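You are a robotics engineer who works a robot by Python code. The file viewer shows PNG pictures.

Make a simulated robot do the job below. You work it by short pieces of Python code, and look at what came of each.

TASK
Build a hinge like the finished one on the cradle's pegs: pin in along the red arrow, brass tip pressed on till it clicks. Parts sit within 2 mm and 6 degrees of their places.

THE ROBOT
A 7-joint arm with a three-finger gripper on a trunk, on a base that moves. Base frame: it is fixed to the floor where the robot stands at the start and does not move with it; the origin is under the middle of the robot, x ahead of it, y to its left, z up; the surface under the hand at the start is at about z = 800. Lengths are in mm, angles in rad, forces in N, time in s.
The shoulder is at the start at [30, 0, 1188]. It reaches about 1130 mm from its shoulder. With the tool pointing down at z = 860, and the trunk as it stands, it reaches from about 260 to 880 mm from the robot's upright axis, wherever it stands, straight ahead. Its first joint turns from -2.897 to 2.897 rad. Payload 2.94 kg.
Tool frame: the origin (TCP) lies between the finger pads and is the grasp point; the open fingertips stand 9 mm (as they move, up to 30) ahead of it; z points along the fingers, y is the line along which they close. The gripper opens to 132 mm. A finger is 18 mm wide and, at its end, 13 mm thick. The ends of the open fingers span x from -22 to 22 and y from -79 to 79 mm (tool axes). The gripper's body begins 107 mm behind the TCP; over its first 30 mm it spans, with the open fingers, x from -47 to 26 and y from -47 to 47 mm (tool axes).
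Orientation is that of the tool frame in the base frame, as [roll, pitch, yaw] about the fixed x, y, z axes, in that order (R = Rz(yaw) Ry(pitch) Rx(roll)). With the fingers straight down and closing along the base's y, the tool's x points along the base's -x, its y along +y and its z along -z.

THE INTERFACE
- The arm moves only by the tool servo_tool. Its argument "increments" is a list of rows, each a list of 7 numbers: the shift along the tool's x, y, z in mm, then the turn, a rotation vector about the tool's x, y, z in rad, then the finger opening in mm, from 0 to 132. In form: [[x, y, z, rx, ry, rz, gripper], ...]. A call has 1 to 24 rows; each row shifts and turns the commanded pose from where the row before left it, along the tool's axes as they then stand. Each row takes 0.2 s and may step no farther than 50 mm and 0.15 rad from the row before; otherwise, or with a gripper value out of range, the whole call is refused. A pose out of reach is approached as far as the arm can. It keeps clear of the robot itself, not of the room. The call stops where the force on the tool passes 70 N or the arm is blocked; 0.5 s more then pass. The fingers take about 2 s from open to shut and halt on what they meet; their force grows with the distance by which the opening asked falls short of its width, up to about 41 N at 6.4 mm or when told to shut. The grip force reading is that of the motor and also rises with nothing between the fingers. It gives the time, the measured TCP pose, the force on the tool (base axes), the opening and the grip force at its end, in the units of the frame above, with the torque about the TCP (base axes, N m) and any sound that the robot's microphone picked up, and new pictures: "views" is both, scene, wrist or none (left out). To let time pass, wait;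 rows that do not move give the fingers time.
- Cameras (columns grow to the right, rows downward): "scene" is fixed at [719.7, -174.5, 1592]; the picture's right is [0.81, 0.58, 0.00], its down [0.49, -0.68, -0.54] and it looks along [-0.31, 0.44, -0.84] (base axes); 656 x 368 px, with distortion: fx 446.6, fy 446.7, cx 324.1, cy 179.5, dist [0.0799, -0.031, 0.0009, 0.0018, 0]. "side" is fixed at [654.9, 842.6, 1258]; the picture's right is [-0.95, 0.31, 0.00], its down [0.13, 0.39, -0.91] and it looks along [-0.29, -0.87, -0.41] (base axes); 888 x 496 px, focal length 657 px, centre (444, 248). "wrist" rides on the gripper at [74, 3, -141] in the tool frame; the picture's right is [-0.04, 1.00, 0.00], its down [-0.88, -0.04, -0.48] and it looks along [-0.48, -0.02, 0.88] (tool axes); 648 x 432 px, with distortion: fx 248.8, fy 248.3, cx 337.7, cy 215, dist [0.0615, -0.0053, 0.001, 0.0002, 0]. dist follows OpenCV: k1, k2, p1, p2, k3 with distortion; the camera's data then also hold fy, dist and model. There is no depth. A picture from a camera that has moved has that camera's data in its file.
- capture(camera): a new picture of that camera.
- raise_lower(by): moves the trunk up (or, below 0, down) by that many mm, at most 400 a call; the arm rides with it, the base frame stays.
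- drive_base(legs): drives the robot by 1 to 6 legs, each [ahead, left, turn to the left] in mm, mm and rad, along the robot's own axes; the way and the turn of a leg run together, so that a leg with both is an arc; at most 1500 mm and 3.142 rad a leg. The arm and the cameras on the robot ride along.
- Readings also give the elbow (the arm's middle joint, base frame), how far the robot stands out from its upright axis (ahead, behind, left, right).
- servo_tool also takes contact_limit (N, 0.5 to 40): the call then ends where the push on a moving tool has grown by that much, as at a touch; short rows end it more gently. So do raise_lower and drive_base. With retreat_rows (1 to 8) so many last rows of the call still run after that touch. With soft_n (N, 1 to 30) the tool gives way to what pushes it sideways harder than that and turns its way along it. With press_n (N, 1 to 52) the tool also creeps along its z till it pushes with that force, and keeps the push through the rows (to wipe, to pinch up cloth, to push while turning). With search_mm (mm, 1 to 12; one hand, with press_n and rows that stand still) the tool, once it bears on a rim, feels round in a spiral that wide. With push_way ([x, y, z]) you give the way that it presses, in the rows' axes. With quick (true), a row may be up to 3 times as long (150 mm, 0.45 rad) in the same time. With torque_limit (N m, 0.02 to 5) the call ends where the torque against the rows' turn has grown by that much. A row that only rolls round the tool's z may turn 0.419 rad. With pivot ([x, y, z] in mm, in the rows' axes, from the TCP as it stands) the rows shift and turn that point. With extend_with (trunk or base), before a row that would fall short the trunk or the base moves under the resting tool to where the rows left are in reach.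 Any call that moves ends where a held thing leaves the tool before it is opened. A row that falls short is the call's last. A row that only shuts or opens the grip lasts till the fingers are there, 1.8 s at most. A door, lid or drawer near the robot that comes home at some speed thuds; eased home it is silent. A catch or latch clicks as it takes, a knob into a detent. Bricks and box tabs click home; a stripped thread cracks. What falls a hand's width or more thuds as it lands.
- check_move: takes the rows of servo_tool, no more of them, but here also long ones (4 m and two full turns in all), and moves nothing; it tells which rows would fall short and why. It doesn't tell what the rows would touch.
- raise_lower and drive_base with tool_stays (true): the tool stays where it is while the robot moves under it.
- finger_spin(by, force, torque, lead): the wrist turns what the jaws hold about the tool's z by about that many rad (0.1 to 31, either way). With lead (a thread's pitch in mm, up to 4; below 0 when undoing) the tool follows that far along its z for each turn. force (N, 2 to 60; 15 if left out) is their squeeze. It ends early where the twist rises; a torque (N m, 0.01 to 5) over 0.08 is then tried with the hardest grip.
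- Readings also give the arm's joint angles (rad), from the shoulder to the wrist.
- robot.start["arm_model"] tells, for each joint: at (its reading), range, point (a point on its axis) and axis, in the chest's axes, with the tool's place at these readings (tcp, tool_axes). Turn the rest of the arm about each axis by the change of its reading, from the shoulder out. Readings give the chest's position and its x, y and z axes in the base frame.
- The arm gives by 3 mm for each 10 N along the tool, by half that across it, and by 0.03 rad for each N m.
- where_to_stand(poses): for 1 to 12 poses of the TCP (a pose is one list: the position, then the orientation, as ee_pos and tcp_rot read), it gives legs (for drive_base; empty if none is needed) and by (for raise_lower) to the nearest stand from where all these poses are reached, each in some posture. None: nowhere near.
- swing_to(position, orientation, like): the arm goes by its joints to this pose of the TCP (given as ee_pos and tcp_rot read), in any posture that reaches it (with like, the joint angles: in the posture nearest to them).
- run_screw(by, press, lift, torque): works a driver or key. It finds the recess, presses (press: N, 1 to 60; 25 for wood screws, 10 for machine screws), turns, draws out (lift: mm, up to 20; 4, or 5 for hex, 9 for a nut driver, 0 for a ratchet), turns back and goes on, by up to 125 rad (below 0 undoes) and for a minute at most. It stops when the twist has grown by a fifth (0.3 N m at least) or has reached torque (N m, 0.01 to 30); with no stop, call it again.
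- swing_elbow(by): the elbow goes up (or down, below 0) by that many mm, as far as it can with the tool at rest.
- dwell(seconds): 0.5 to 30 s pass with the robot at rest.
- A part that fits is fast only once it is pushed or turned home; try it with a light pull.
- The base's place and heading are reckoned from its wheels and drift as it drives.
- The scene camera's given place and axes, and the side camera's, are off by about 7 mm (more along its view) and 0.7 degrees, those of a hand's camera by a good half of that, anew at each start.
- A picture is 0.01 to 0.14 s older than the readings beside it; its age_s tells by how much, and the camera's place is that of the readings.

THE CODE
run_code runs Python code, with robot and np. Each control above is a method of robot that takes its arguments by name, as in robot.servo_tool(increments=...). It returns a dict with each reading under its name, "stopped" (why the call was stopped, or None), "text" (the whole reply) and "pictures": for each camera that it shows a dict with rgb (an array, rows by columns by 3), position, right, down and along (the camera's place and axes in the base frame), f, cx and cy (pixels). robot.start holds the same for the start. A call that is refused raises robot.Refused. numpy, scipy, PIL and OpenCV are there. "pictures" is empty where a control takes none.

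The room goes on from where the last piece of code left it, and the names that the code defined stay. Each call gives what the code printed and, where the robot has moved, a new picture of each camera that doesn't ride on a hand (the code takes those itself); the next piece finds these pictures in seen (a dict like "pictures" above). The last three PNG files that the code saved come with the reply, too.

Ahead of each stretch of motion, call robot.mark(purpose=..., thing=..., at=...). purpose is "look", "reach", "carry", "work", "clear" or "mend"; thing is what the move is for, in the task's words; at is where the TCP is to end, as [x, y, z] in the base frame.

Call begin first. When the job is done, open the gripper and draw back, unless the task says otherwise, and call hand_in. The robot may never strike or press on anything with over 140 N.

Request:
begin()

```text
The code runs in /workdir/runs/start0.
time: 0.0
ee_pos: [411.5, 280.9, 1113.8]
tcp_rot: [-3.139, -0.004, -3.141]
wrist_force: [0.4, 0.3, 0.1]
ft_torque: [-0.02, 0.01, 0.01]
finger_gap: 132.1
grip_force: 0.0
joint angles: [-0.634, -0.049, 0.452, 1.817, 0.0, 0.92, 0.634]
elbow: [122.0, 69.1, 1600.2]
trunk travel left (down, up): [-251.0, 289.0]
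robot x, y, heading: [0.9, -1.4, -0.002]
stands out: [477.0, 270.0, 369.0, 270.0]
chest position: [2.6, 3.3, 1186.3]
chest axes: [[1.0, 0.0, -0.0029], [0.0, 1.0, -0.0027], [0.0029, 0.0027, 1.0]]
at 0 s; pictures: scene, side
```

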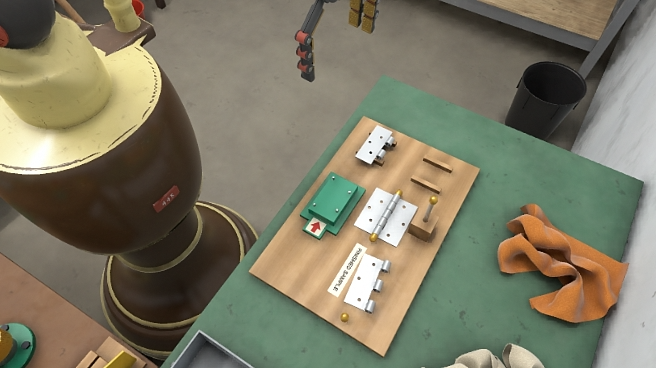

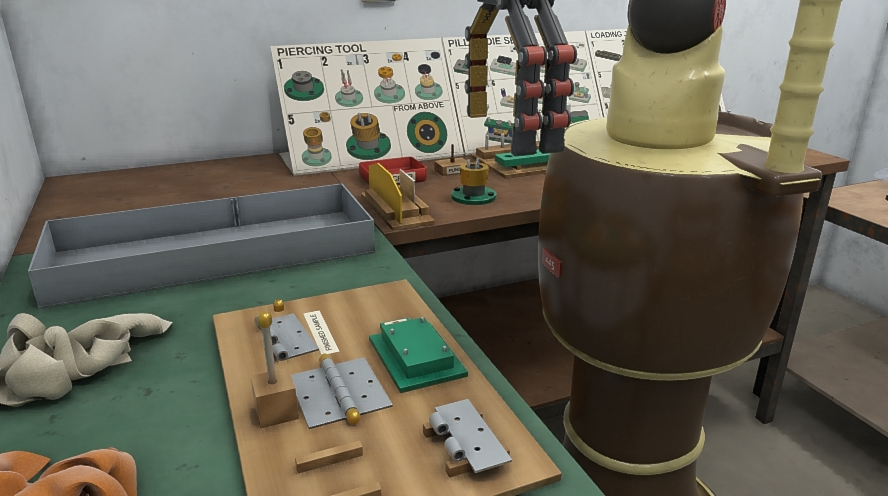

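```python
from PIL import Image
import cv2, json
print({k:(v if k not in('pictures',) else None) for k,v in robot.start.items()})
P={}
for c in ['scene','side','wrist']:
    r=robot.capture(camera=c)
    P[c]=r['pictures'][c]
    print(c,{k:v for k,v in P[c].items() if k!='rgb'})
def crop(p,box,s,name):
    im=Image.fromarray(p['rgb'] if isinstance(p,dict) else p).crop(box)
    im=im.resize((int(im.width*s),int(im.height*s)),Image.LANCZOS); im.save(name)
crop(P['scene'],(240,100,490,368),4.5,'a.png')
crop(P['side'],(200,260,580,496),3.5,'b.png')
crop(P['wrist'],(0,0,648,432),2,'c.png')
```

```text
{'stopped': None, 'text': 'time: 0.0\nee_pos: [411.5, 280.9, 1113.8]\ntcp_rot: [-3.139, -0.004, -3.141]\nwrist_force: [0.4, 0.3, 0.1]\nft_torque: [-0.02, 0.01, 0.01]\nfinger_gap: 132.1\ngrip_force: 0.0\njoint angles: [-0.634, -0.049, 0.452, 1.817, 0.0, 0.92, 0.634]\nelbow: [122.0, 69.1, 1600.2]\ntrunk travel left (down, up): [-251.0, 289.0]\nrobot x, y, heading: [0.9, -1.4, -0.002]\nstands out: [477.0, 270.0, 369.0, 270.0]\nchest position: [2.6, 3.3, 1186.3]\nchest axes: [[1.0, 0.0, -0.0029], [0.0, 1.0, -0.0027], [0.0029, 0.0027, 1.0]]', 'time': 0.0, 'ee_pos': [411.5, 280.9, 1113.8], 'tcp_rot': [-3.139, -0.004, -3.141], 'wrist_force': [0.4, 0.3, 0.1], 'ft_torque': [-0.02, 0.01, 0.01], 'finger_gap': 132.1, 'grip_force': 0.0, 'joint angles': [-0.634, -0.049, 0.452, 1.817, 0.0, 0.92, 0.634], 'elbow': [122.0, 69.1, 1600.2], 'trunk travel left (down, up)': [-251.0, 289.0], 'robot x, y, heading': [0.9, -1.4, -0.002], 'stands out': [477.0, 270.0, 369.0, 270.0], 'chest position': [2.6, 3.3, 1186.3], 'chest axes': [[1.0, 0.0, -0.0029], [0.0, 1.0, -0.0027], [0.0029, 0.0027, 1.0]], 'pictures': None, 'arm_model': {'at': [-0.63286, -0.04852, 0.45152, 1.81671, 0.00035, 0.91944, 0.63268], 'range':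 [[-2.86234, 2.86234], [-1.46608, 2.05949], [-0.45379, 1.65806], [0.03491, 2.56563], [-2.86234, 2.86234], [-2.00713, 2.00713], [-3.00197, 3.00197]], 'point': [[27.0, -2.7, -176.9], [26.5, -3.2, 1.1], [17.1, -10.3, 224.4], [118.1, 63.7, 414.3], [223.3, 140.9, 368.1], [404.2, 273.7, 199.4], [404.5, 274.0, 129.4]], 'axis': [[0.0029, 0.0027, -1.0], [-0.5915, 0.8063, 0.0005], [-0.5915, 0.8063, 0.0005], [-0.5915, 0.8063, 0.0005], [0.6442, 0.4729, -0.6011], [-0.5914, 0.8064, 0.0007], [0.0049, 0.0044, -1.0]], 'slides': [False, False, False, False, False, False, False], 'tcp': [405.5, 274.9, -68.6], 'tool_axes': [[-1.0, 0.0, -0.0049], [0.0, 1.0, 0.0044], [0.0049, 0.0044, -1.0]]}}
scene {'position': array([ 719.7, -174.5, 1592. ]), 'right': array([0.8132, 0.5819, 0.    ]), 'down': array([ 0.49  , -0.6848, -0.5395]), 'along': array([-0.3139,  0.4387, -0.842 ]), 'f': 446.6, 'cx': 324.1, 'cy': 179.5, 'fy': 446.7, 'dist': array([ 0.0799, -0.031 ,  0.0009,  0.0018,  0.    ]), 'model': 'radial', 'age_s': 0.105}
side {'position': array([ 654.9,  842.6, 1258. ]), 'right': array([-0.9496,  0.3135,  0.    ]), 'down': array([ 0.1288,  0.3901, -0.9117]), 'along': array([-0.2858, -0.8658, -0.4108]), 'f': 657.0, 'cx': 444.0, 'cy': 248.0, 'age_s': 0.092}
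wrist {'position': array([ 338.9,  284.3, 1253.1]), 'right': array([ 4.270e-02,  9.991e-01, -7.000e-04]), 'down': array([ 0.8792, -0.0373,  0.475 ]), 'along': array([ 0.4746, -0.0209, -0.88  ]), 'f': 248.8, 'cx': 337.7, 'cy': 215.0, 'fy': 248.3, 'dist': array([ 0.0615, -0.0053,  0.001 ,  0.0002,  0.    ]), 'model': 'radial', 'age_s': 0.102}
at 0 s; pictures: a.png, b.png, c.png
```

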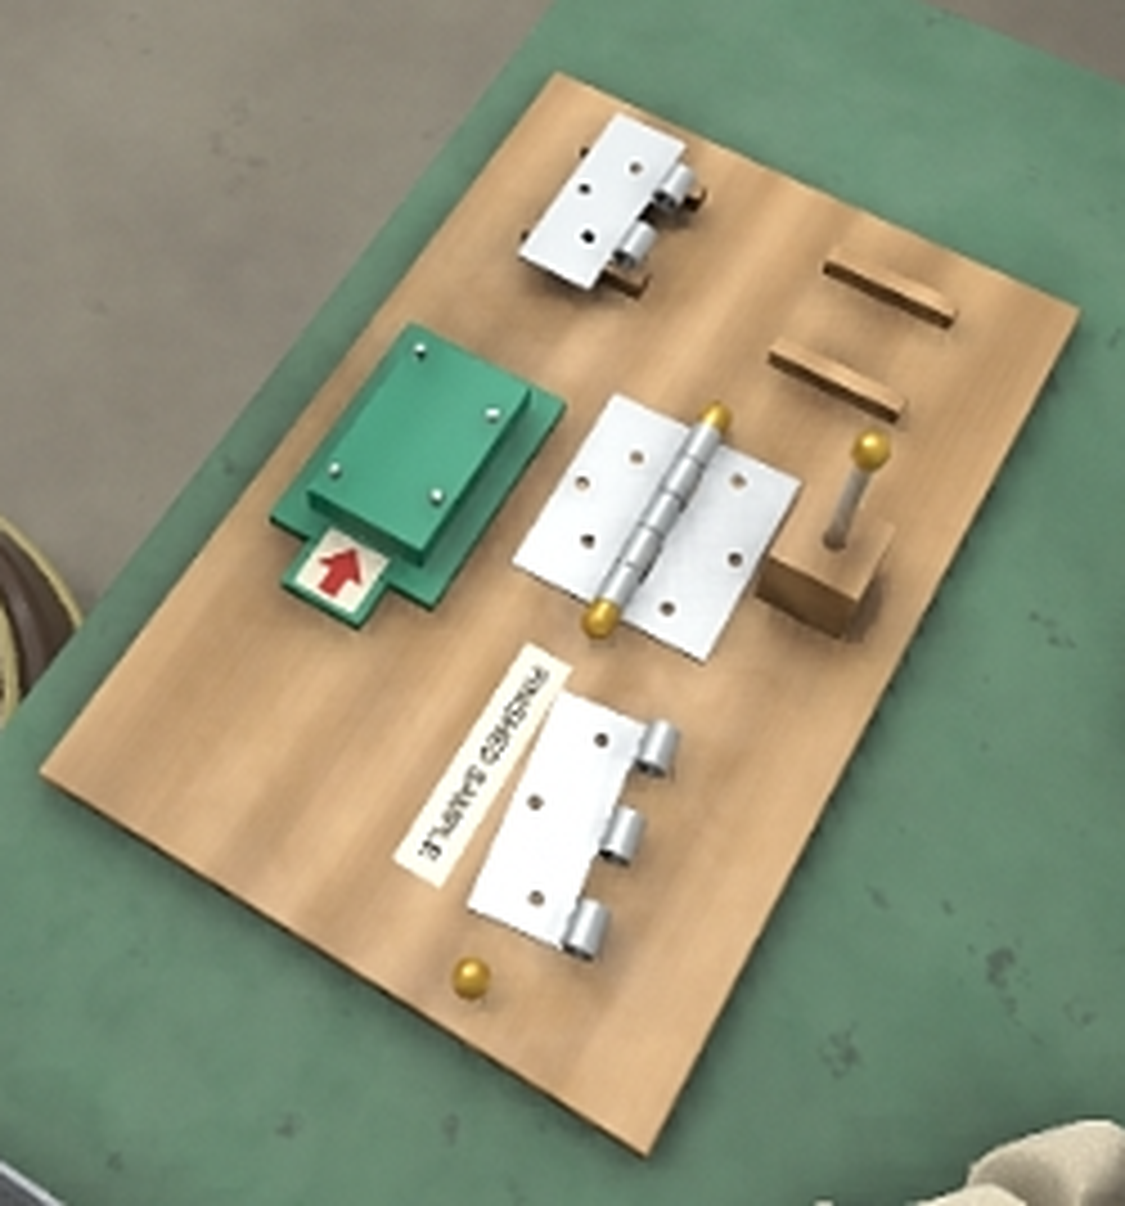

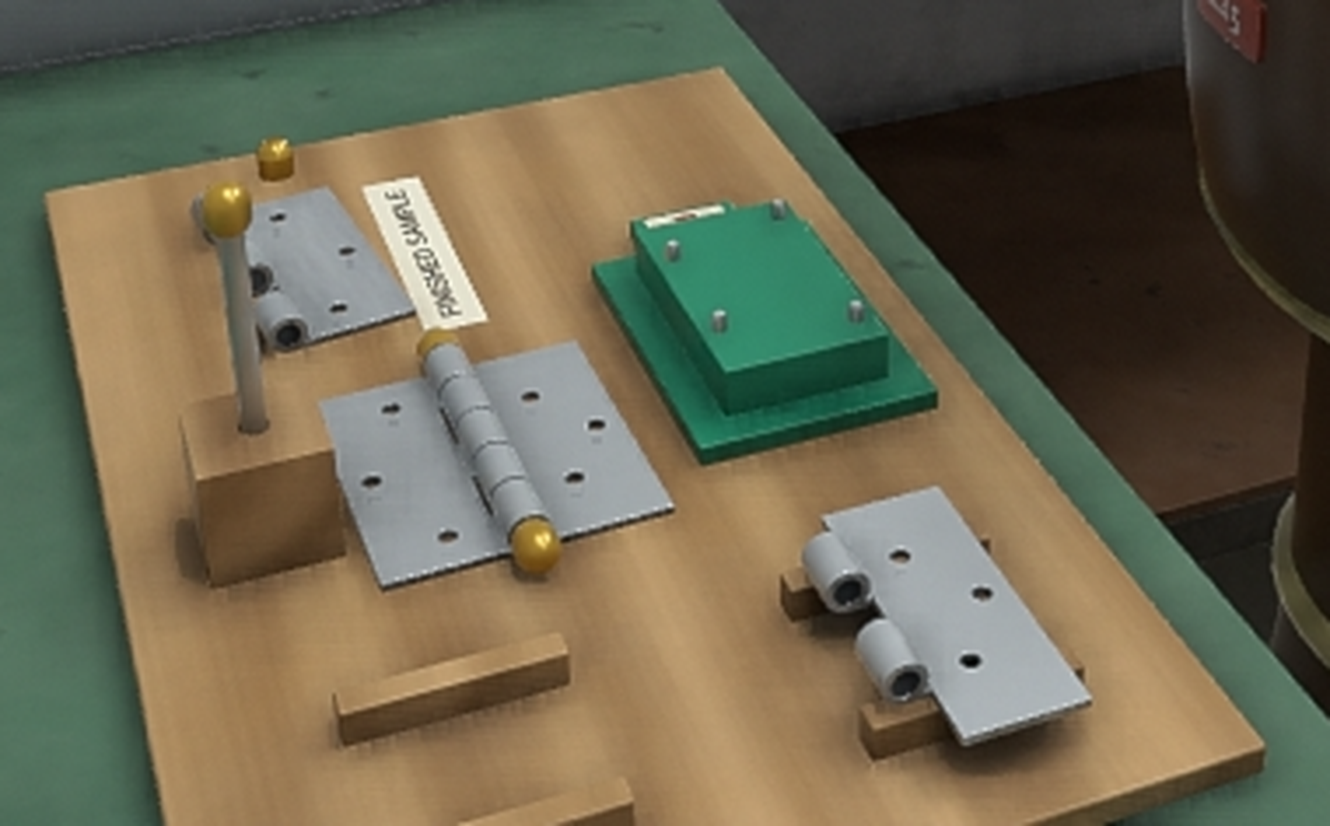

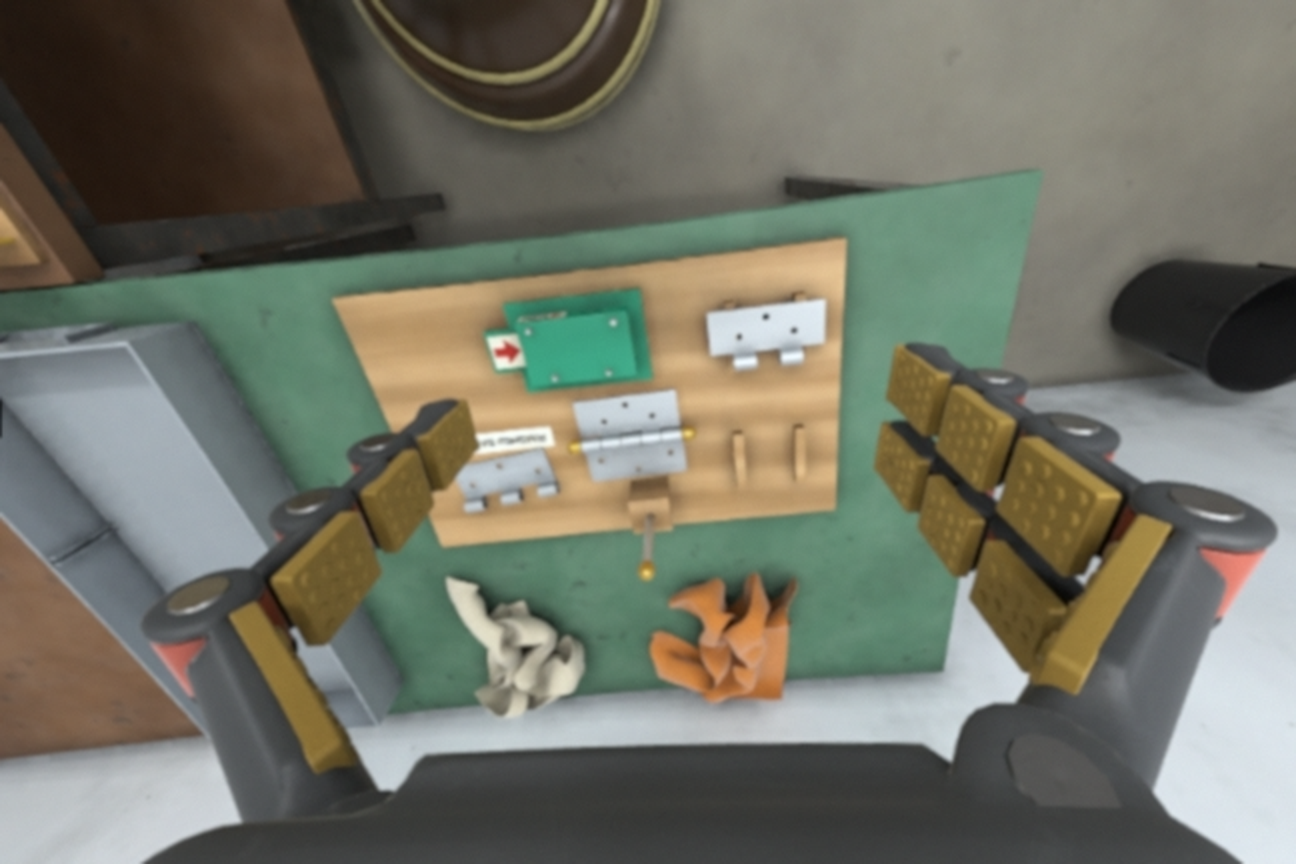

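```python
from PIL import ImageDraw
from scipy.spatial.transform import Rotation as Rot
from scipy.optimize import least_squares
def avg(c,n=8):
    ps=[robot.capture(camera=c)['pictures'][c] for i in range(n)]
    p=dict(ps[-1]); p['rgb']=np.clip(np.mean([q['rgb'].astype(float) for q in ps],0)+.5,0,255).astype(np.uint8)
    print(c,'std',np.std([q['rgb'].astype(float) for q in ps],0).mean())
    return p
def ray(p,u,v):
    K=np.array([[p['f'],0,p['cx']],[0,p.get('fy',p['f']),p['cy']],[0,0,1]])
    d=np.array(p.get('dist',np.zeros(5)),float)
    x,y=cv2.undistortPointsIter(np.array([[[u,v]]],float),K,d,None,None,(3,50,1e-9))[0,0]
    r=p['right']*x+p['down']*y+p['along']
    return np.array(p['position'],float),r/np.linalg.norm(r)
def proj(p,X):
    X=np.atleast_2d(X).astype(float)-p['position']
    z=X@p['along'];x=X@p['right']/z;y=X@p['down']/z
    k1,k2,p1,p2,k3=p.get('dist',np.zeros(5))
    r2=x*x+y*y;f=1+k1*r2+k2*r2**2+k3*r2**3
    xd=x*f+2*p1*x*y+p2*(r2+2*x*x);yd=y*f+p1*(r2+2*y*y)+2*p2*x*y
    return np.stack([p['f']*xd+p['cx'],p.get('fy',p['f'])*yd+p['cy']],1)
def onz(p,u,v,z):
    o,r=ray(p,u,v);return o+r*(z-o[2])/r[2]
def tri(obs):
    A=np.zeros((3,3));b=np.zeros(3);rs=[]
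    for p,u,v in obs:
        o,r=ray(p,u,v);M=np.eye(3)-np.outer(r,r);A+=M;b+=M@o;rs.append((o,M))
    X=np.linalg.solve(A,b);return X,[round(float(np.linalg.norm(M@(X-o))),1) for o,M in rs]
def zoom(p,box,s,name,pts=None,step=10,gain=1):
    a=p['rgb']
    if gain!=1:a=(255*(a/255.)**(1/gain)).astype(np.uint8)
    im=Image.fromarray(a).crop(box)
    im=im.resize((int(im.width*s),int(im.height*s)),Image.BICUBIC)
    d=ImageDraw.Draw(im)
    for u in range((box[0]//step+1)*step,box[2],step):
        x=(u-box[0]+.5)*s;d.line([x,0,x,8],fill=(255,0,0));d.text((x+2,8),str(u),fill=(255,255,0))
    for v in range((box[1]//step+1)*step,box[3],step):
        y=(v-box[1]+.5)*s;d.line([0,y,8,y],fill=(255,0,0));d.text((10,y-5),str(v),fill=(255,255,0))
    if pts is not None:
        for u,v in pts:
            x=(u-box[0]+.5)*s;y=(v-box[1]+.5)*s;d.ellipse([x-1.5,y-1.5,x+1.5,y+1.5],fill=(255,0,255))
    im.save(name)
np.set_printoptions(precision=2,suppress=True,linewidth=150)
P0={c:avg(c) for c in ['scene','side','wrist']}
zoom(P0['side'],(230,290,400,440),8,'a.png')
zoom(P0['side'],(360,305,530,485),7,'b.png')
zoom(P0['wrist'],(210,115,430,300),6,'c.png')
```

```text
scene std 0.692730013250742
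side std 0.6905049347318465
wrist std 3.981109675194192
at 0 s; pictures: a.png, b.png, c.png
```

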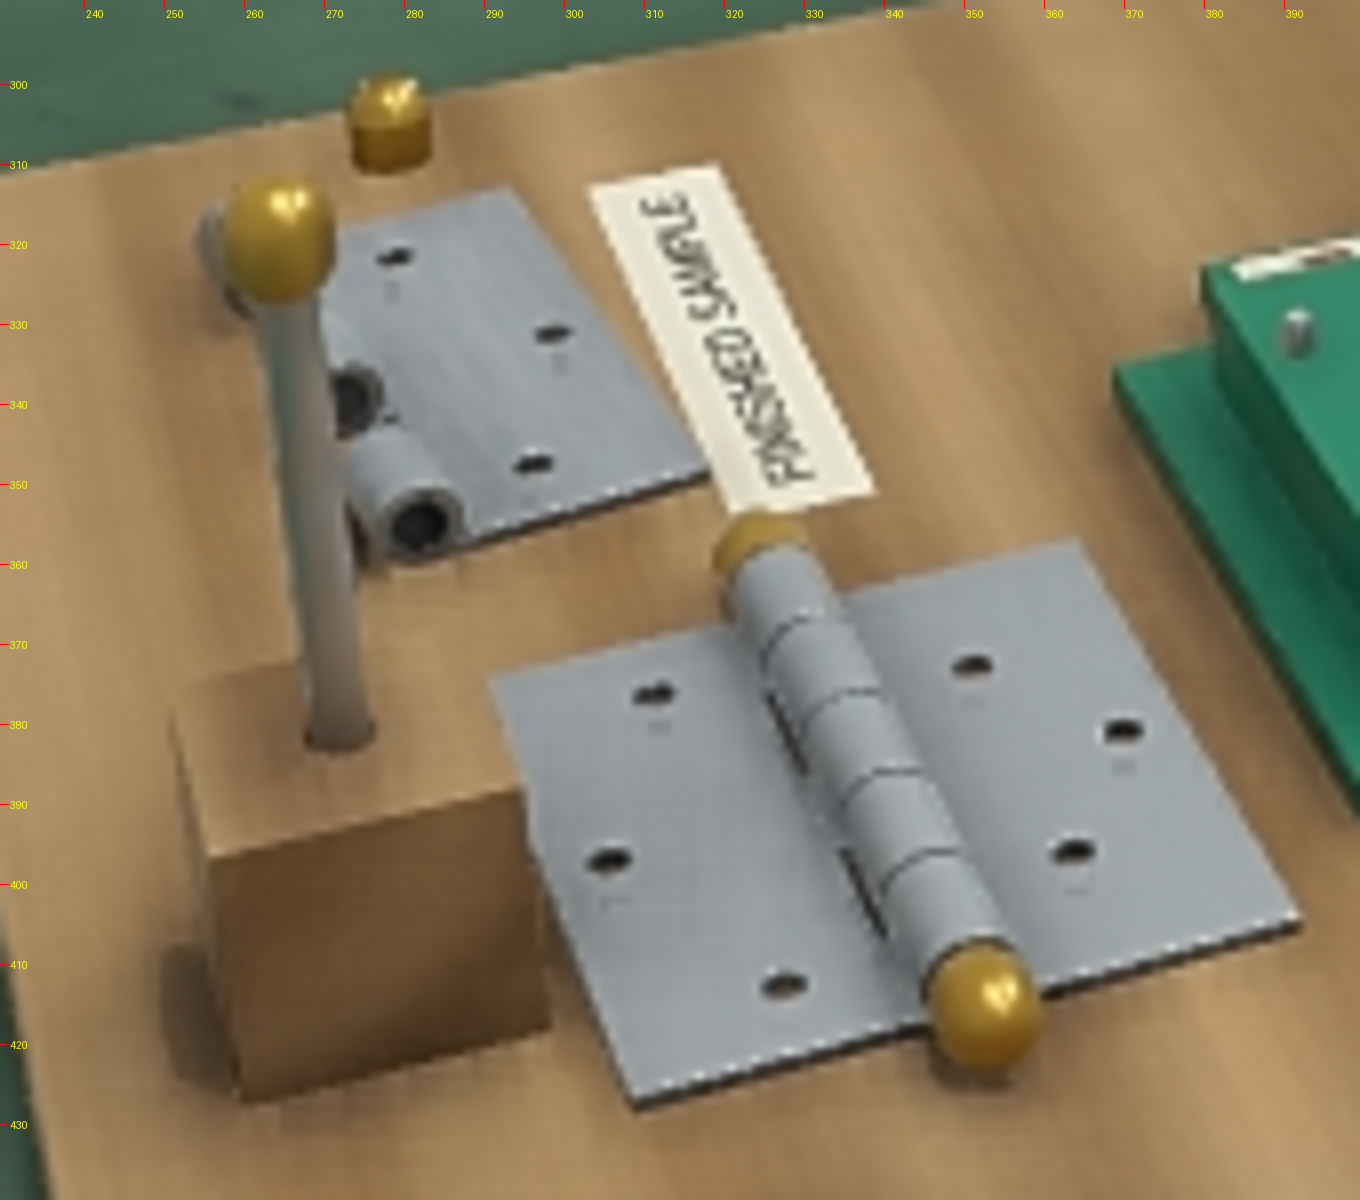

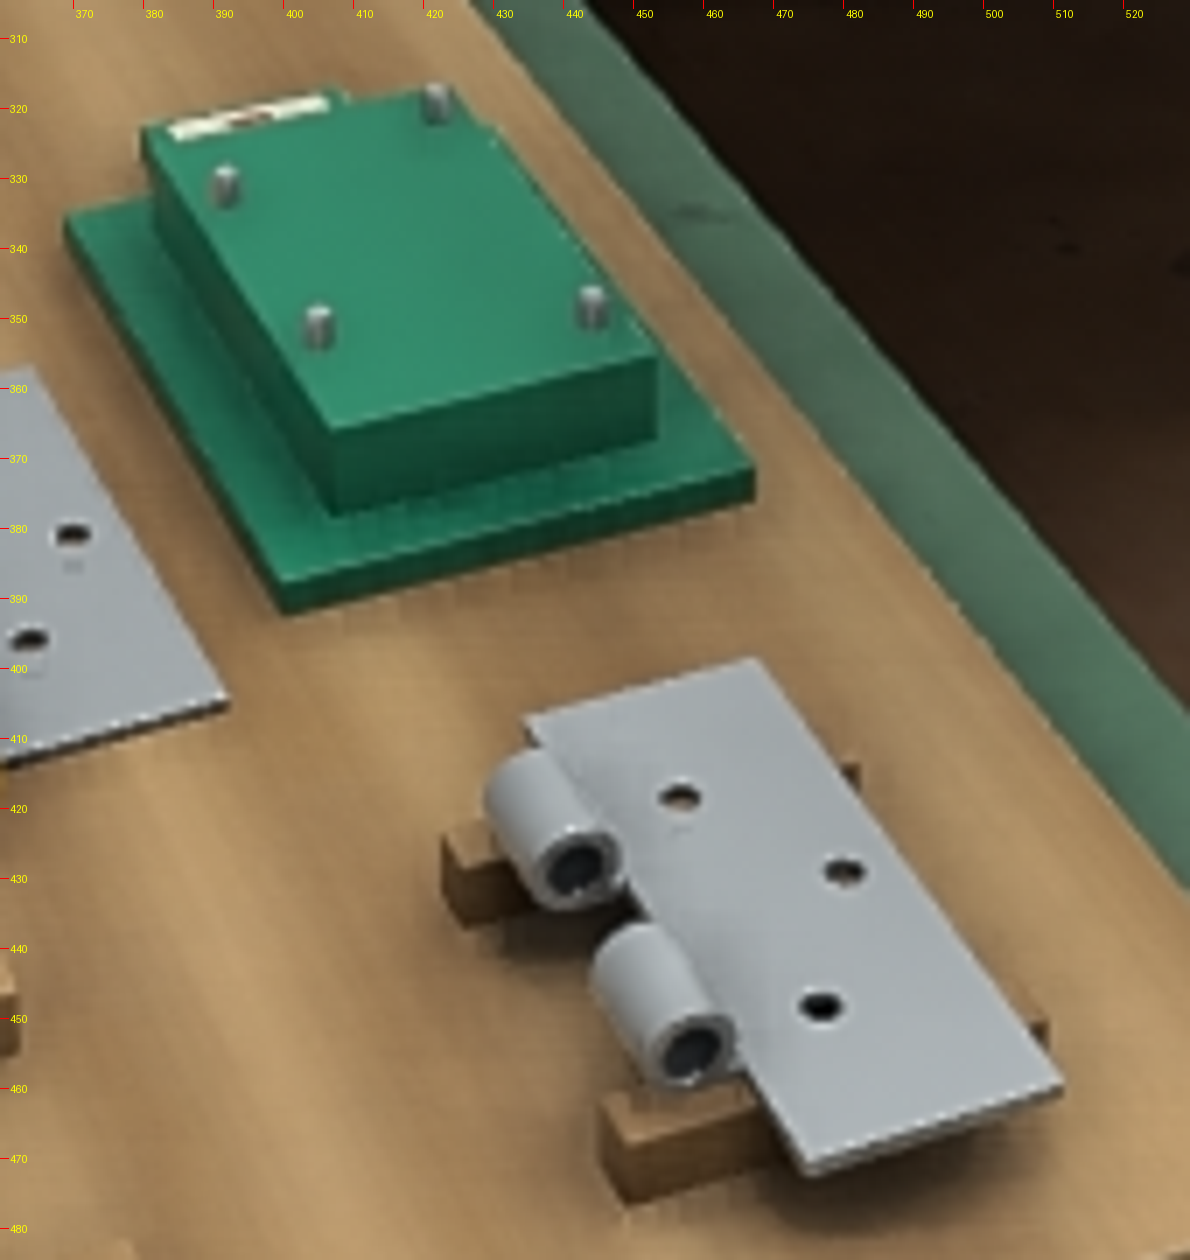

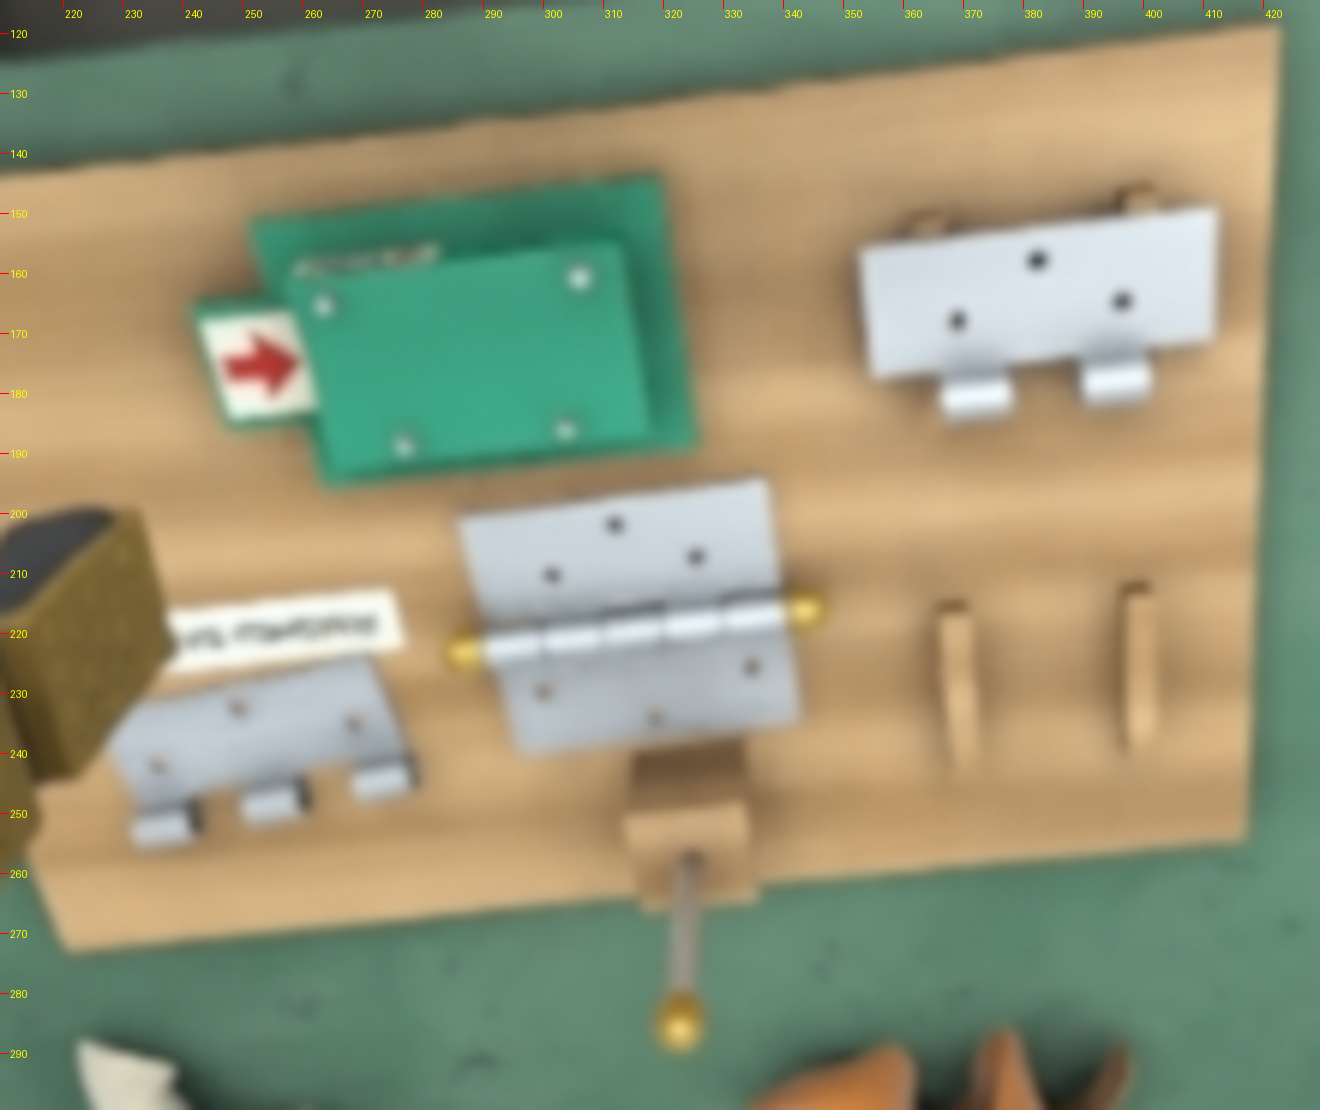

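```python
zoom(P0['scene'],(295,115,425,250),9,'a.png')
zoom(P0['scene'],(320,185,450,330),9,'b.png')
zoom(P0['scene'],(270,0,400,95),8,'c.png')
```

```text
at 0 s; pictures: a.png, b.png, c.png
```

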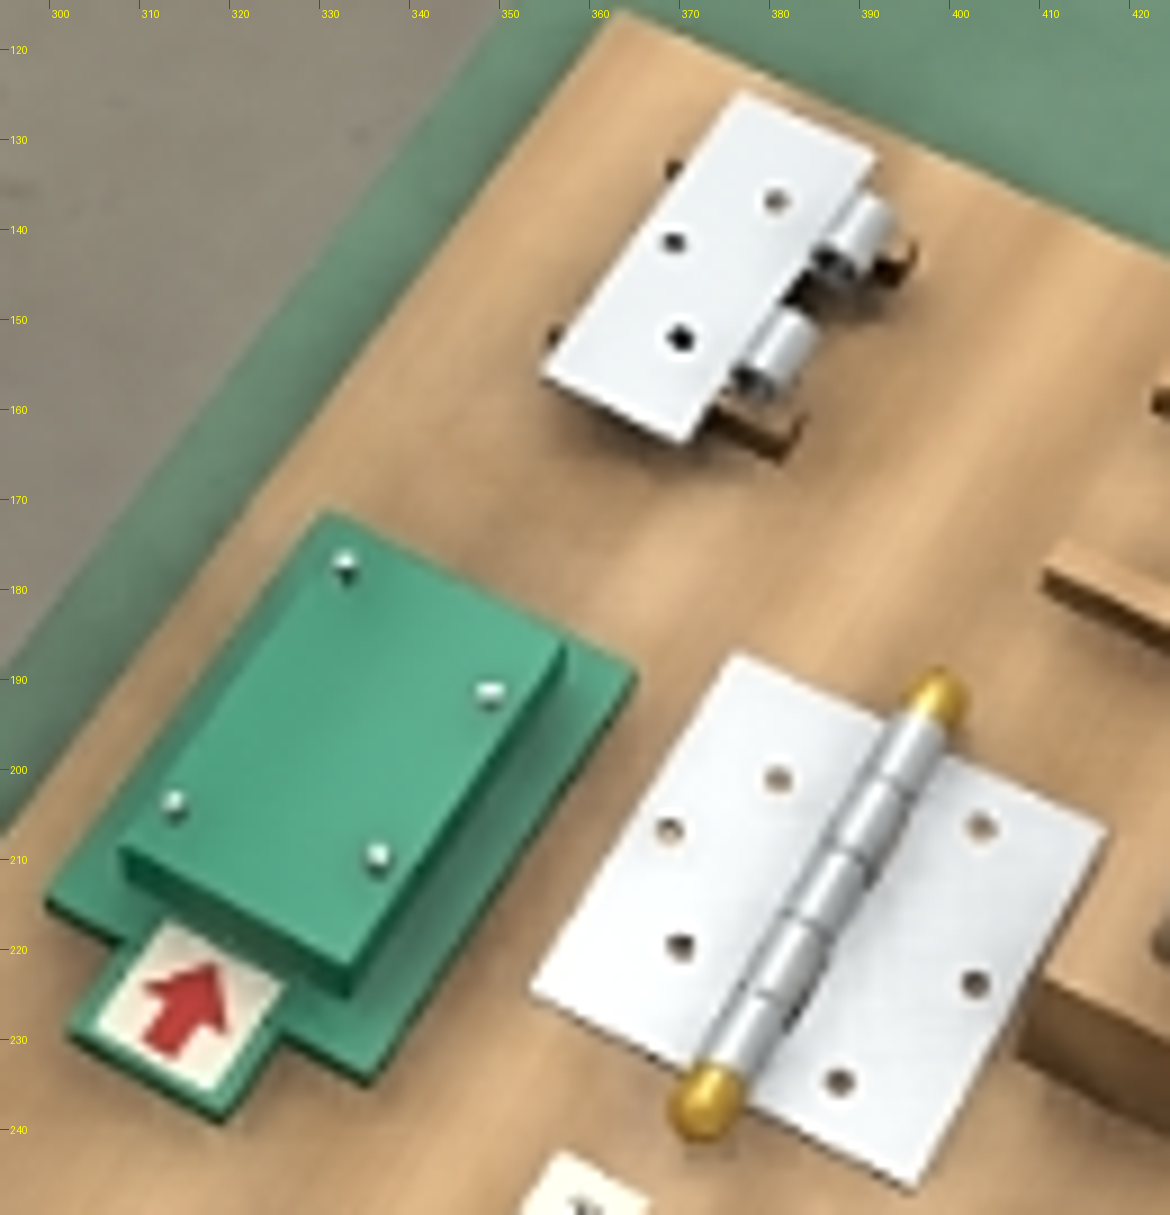

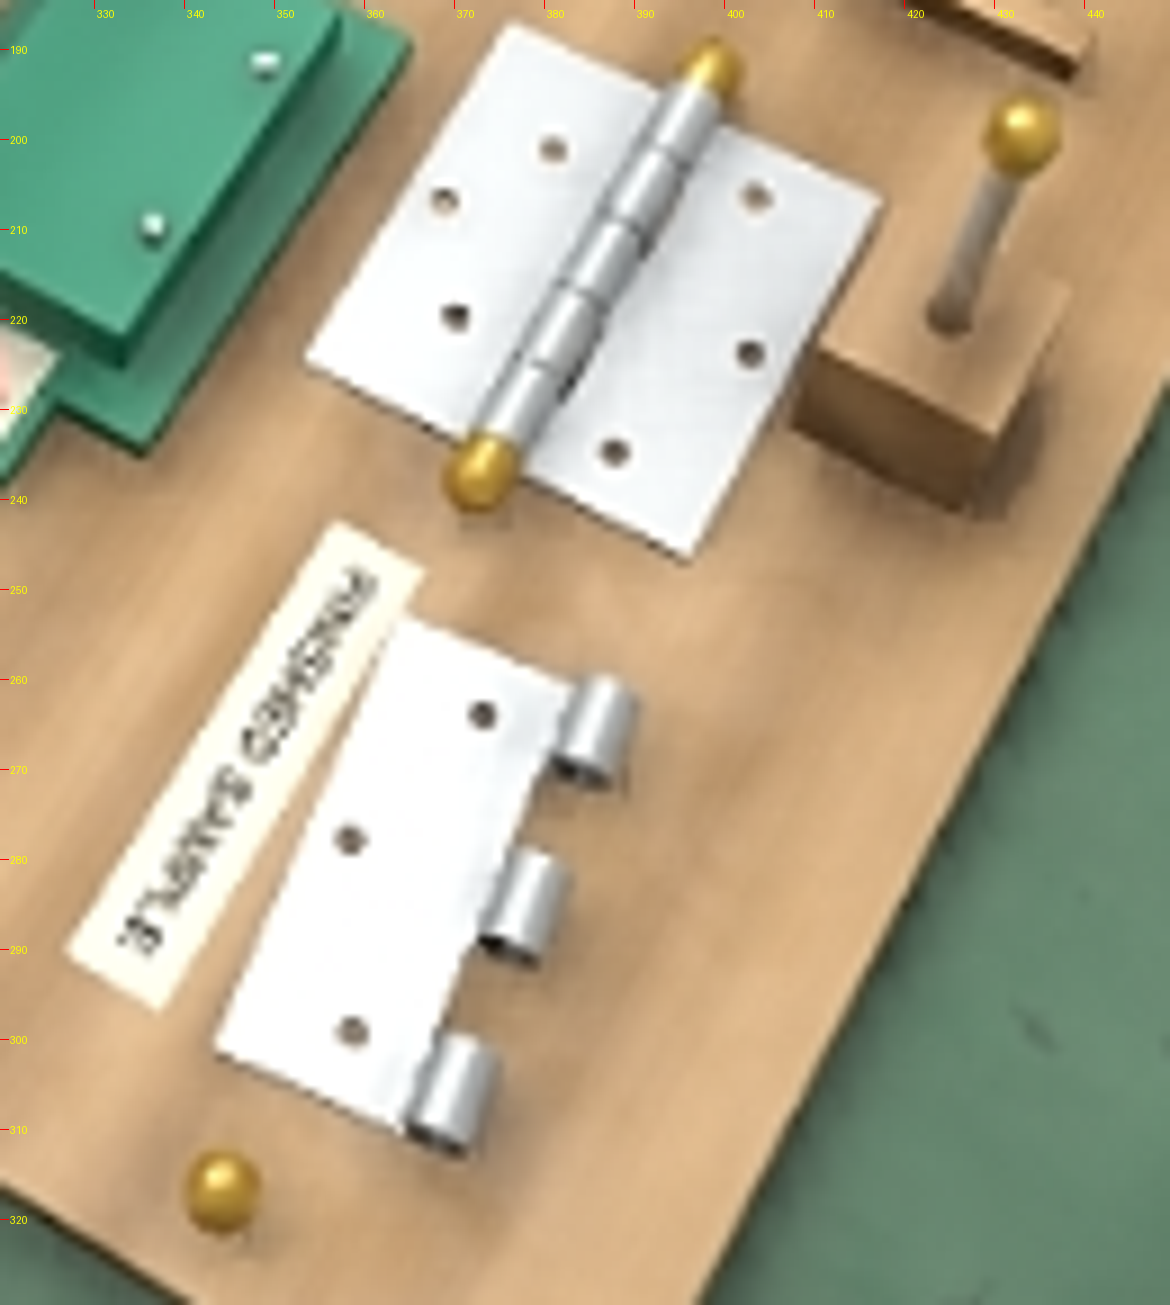

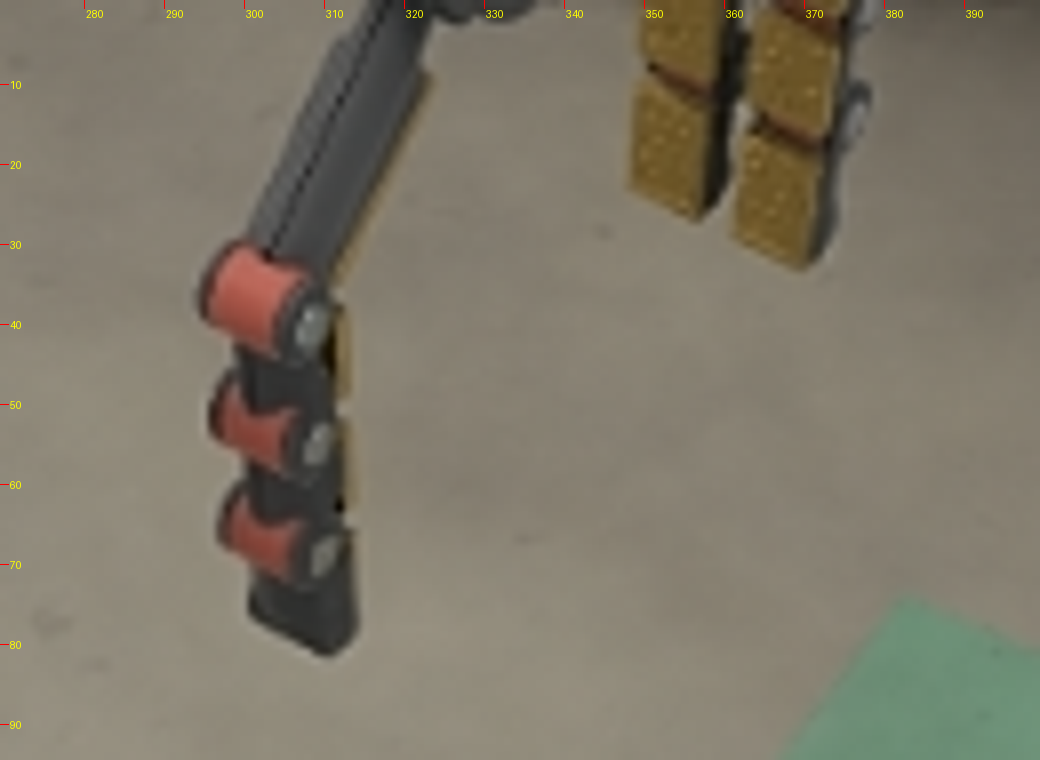

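```python
def cv(box,s,d): return {k:(box[0]+x/s-.5,box[1]+y/s-.5) for k,(x,y) in d.items()}
O={}
O['scene']={**cv((295,115),9,dict(Bp=(776,201),Bm=(674,242),Bn=(681,338),Bop=(742,90),Bip=(877,154),Bon=(541,372),Bin=(683,443),
 Gnp=(345,562),Gnn=(174,801),Gfp=(490,690),Gfn=(378,854),Snp=(778,779),Snm=(669,829),Snn=(680,946),Sfp=(981,826),Sfm=(975,983),Sfn=(839,1081),
 Scnp=(737,651),Scnn=(529,987),Scfp=(1107,830),Scfn=(913,1190),Cfp=(566,637),Dfp=(638,672),Dfn=(370,1077))),
 **cv((320,185),9,dict(Ap=(483,714),Am=(350,840),An=(352,1031),Aop=(404,611),Aon=(215,1047),tip=(223,1187),head=(1023,130)))}
O['side']={**cv((230,290),8,dict(An=(394,257),Am=(553,333),Ap=(533,463),Aon=(507,184),Aop=(711,467),Sfn=(654,693),Sfm=(608,860),Sfp=(783,985),Snn=(972,665),Snm=(1123,730),Snp=(1073,851),
 Scfn=(489,680),Scfp=(635,1100),Scnn=(1075,538),Scnp=(1303,916),tip=(389,112),head=(279,228))),
 **cv((360,305),7,dict(Bn=(680,797),Bm=(844,871),Bp=(821,1006),Bin=(523,718),Bon=(755,657),Bop=(1063,1080),Bip=(806,1163),Gfn=(226,172),Gnn=(436,90),Gfp=(319,312),Gnp=(592,292),Cfp=(332,431),Cnp=(657,353),Dfp=(284,585),Dnp=(755,466),Dfn=(64,219)))}
O['wrist']=cv((210,115),6,dict(Bn=(957,320),Bm=(1037,260),Bp=(1122,301),Bon=(859,249),Bop=(1218,206),Bip=(1215,339),Bin=(872,379),Gnn=(323,305),Gnp=(580,277),Gfn=(404,446),Gfp=(566,429),
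 Snn=(552,575),Snm=(615,524),Snp=(696,556),Sfn=(543,692),Sfm=(656,718),Sfp=(752,667),Scnn=(457,517),Scnp=(767,478),Scfp=(802,720),Scfn=(520,755),An=(157,766),Am=(238,709),Ap=(353,723),head=(680,1027),Cnp=(620,241),Cfp=(654,436),Dnp=(662,174),Dfp=(701,447)))
def adj(p,d):
    q=dict(p);R=Rot.from_rotvec(d[3:]).as_matrix()
    q['position']=p['position']+d[:3]
    for k in('right','down','along'):q[k]=R@p[k]
    return q
names=sorted({k for c in O for k in O[c]})
X0={k:tri([(P0[c],*O[c][k]) for c in O if k in O[c]]) for k in names}
cams=list(O)
def res(x):
    r=[]
    for i,c in enumerate(cams):
        d=x[6*i:6*i+6];q=adj(P0[c],d);s=.55 if c=='wrist' else 1
        r+=list(d[:3]/(5*s))+list(d[3:]/(0.008*s))
        for k,uv in O[c].items():
            j=18+3*names.index(k);r+=list((proj(q,x[j:j+3])[0]-uv)/.3)
    return np.array(r)
s=least_squares(res,np.r_[np.zeros(18),np.concatenate([X0[k][0] for k in names])],x_scale='jac')
print(s.cost,s.x[:18].reshape(3,6)*[1,1,1,57.3,57.3,57.3])
X={k:s.x[18+3*i:21+3*i] for i,k in enumerate(names)}
for k in names:print(k,X[k],X0[k])
C={c:adj(P0[c],s.x[6*i:6*i+6]) for i,c in enumerate(cams)}
zoom(P0['side'],(450,0,600,170),7,'a.png',gain=1.4)
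zoom(P0['wrist'],(420,160,648,380),5,'b.png',gain=1.2)
zoom(P0['wrist'],(60,180,260,400),5,'c.png',gain=1.2)
```

```text
30.0808501449111 [[-0.75  1.15  3.45 -0.21 -0.19  0.27]
 [ 1.79 -1.8   4.51  0.04 -0.07 -0.27]
 [-0.31  0.19 -2.41  0.03  0.21  0.07]]
Am [603.42  92.79 817.31] (array([604.8 ,  93.53, 816.66]), [2.0, 3.1, 3.6])
An [625.1   60.78 817.61] (array([626.38,  61.45, 817.05]), [2.3, 3.3, 3.8])
Aon [604.83  42.52 817.62] (array([605.23,  44.96, 814.59]), [1.2, 1.2])
Aop [585.35 140.24 817.3 ] (array([585.75, 142.93, 814.5 ]), [0.8, 0.8])
Ap [610.99 130.64 817.51] (array([612.31, 131.42, 816.77]), [2.1, 3.0, 3.6])
Bin [489.65 308.82 828.22] (array([491.37, 310.32, 827.31]), [1.4, 2.2, 3.0])
Bip [482.25 408.17 827.77] (array([483.83, 410.15, 826.99]), [1.3, 1.6, 2.4])
Bm [456.6  356.08 828.03] (array([458.26, 357.93, 827.26]), [1.6, 1.7, 2.6])
Bn [473.29 333.49 828.14] (array([474.87, 335.22, 827.25]), [1.5, 1.7, 2.5])
Bon [451.47 305.77 827.91] (array([453.16, 307.43, 827.08]), [1.8, 1.8, 2.8])
Bop [444.24 405.15 828.12] (array([445.98, 407.32, 827.21]), [1.1, 1.2, 1.9])
Bp [469.72 380.95 827.86] (array([471.39, 382.89, 827.11]), [1.4, 1.7, 2.5])
Cfp [500.58 243.47 839.26] (array([502.13, 244.65, 838.3 ]), [1.8, 2.3, 3.0])
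Cnp [443.68 238.69 838.87] (array([445.6 , 238.32, 835.41]), [1.5, 1.5])
Dfn [521.53 137.88 820.61] (array([522.03, 140.7 , 818.23]), [1.0, 1.0])
Dfp [512.49 255.7  820.5 ] (array([514.2 , 256.97, 819.39]), [1.2, 2.2, 2.8])
Dnp [430.24 250.02 821.02] (array([431.99, 249.87, 817.58]), [1.1, 1.1])
Gfn [499.24 171.4  845.36] (array([500.74, 172.38, 844.38]), [1.6, 2.3, 2.8])
Gfp [495.72 218.85 845.35] (array([497.29, 220.  , 844.26]), [1.5, 2.1, 2.7])
Gnn [456.68 156.13 845.39] (array([458.14, 157.17, 844.6 ]), [1.9, 2.3, 2.9])
Gnp [451.3  227.48 845.36] (array([452.82, 228.7 , 844.29]), [1.6, 1.9, 2.5])
Scfn [625.18 185.41 817.  ] (array([627.37, 186.26, 816.06]), [0.5, 3.7, 4.0])
Scfp [617.08 283.94 816.16] (array([618.71, 285.22, 815.14]), [1.2, 2.7, 3.3])
Scnn [535.99 176.55 816.73] (array([537.35, 177.63, 815.85]), [1.8, 2.3, 3.0])
Scnp [526.31 275.45 816.52] (array([527.94, 276.9 , 815.27]), [1.0, 1.8, 2.4])
Sfm [613.51 233.87 817.23] (array([614.92, 234.97, 816.32]), [1.7, 2.7, 3.4])
Sfn [601.88 196.65 817.13] (array([603.22, 197.63, 816.26]), [1.9, 2.7, 3.4])
Sfp [595.07 267.89 816.91] (array([596.44, 269.16, 815.99]), [1.7, 2.4, 3.2])
Snm [539.91 226.76 817.03] (array([541.29, 227.96, 816.21]), [1.9, 2.4, 3.1])
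Snn [557.27 204.27 816.98] (array([558.7 , 205.36, 816.06]), [1.7, 2.4, 3.0])
Snp [552.56 251.78 816.87] (array([553.95, 253.06, 815.97]), [1.7, 2.3, 3.0])
head [646.1  246.06 929.98] (array([647.83, 246.81, 928.9 ]), [1.2, 3.2, 3.7])
tip [621.69  20.15 822.67] (array([622.1,  22.5, 819.5]), [1.2, 1.2])
at 0 s; pictures: a.png, b.png, c.png
```

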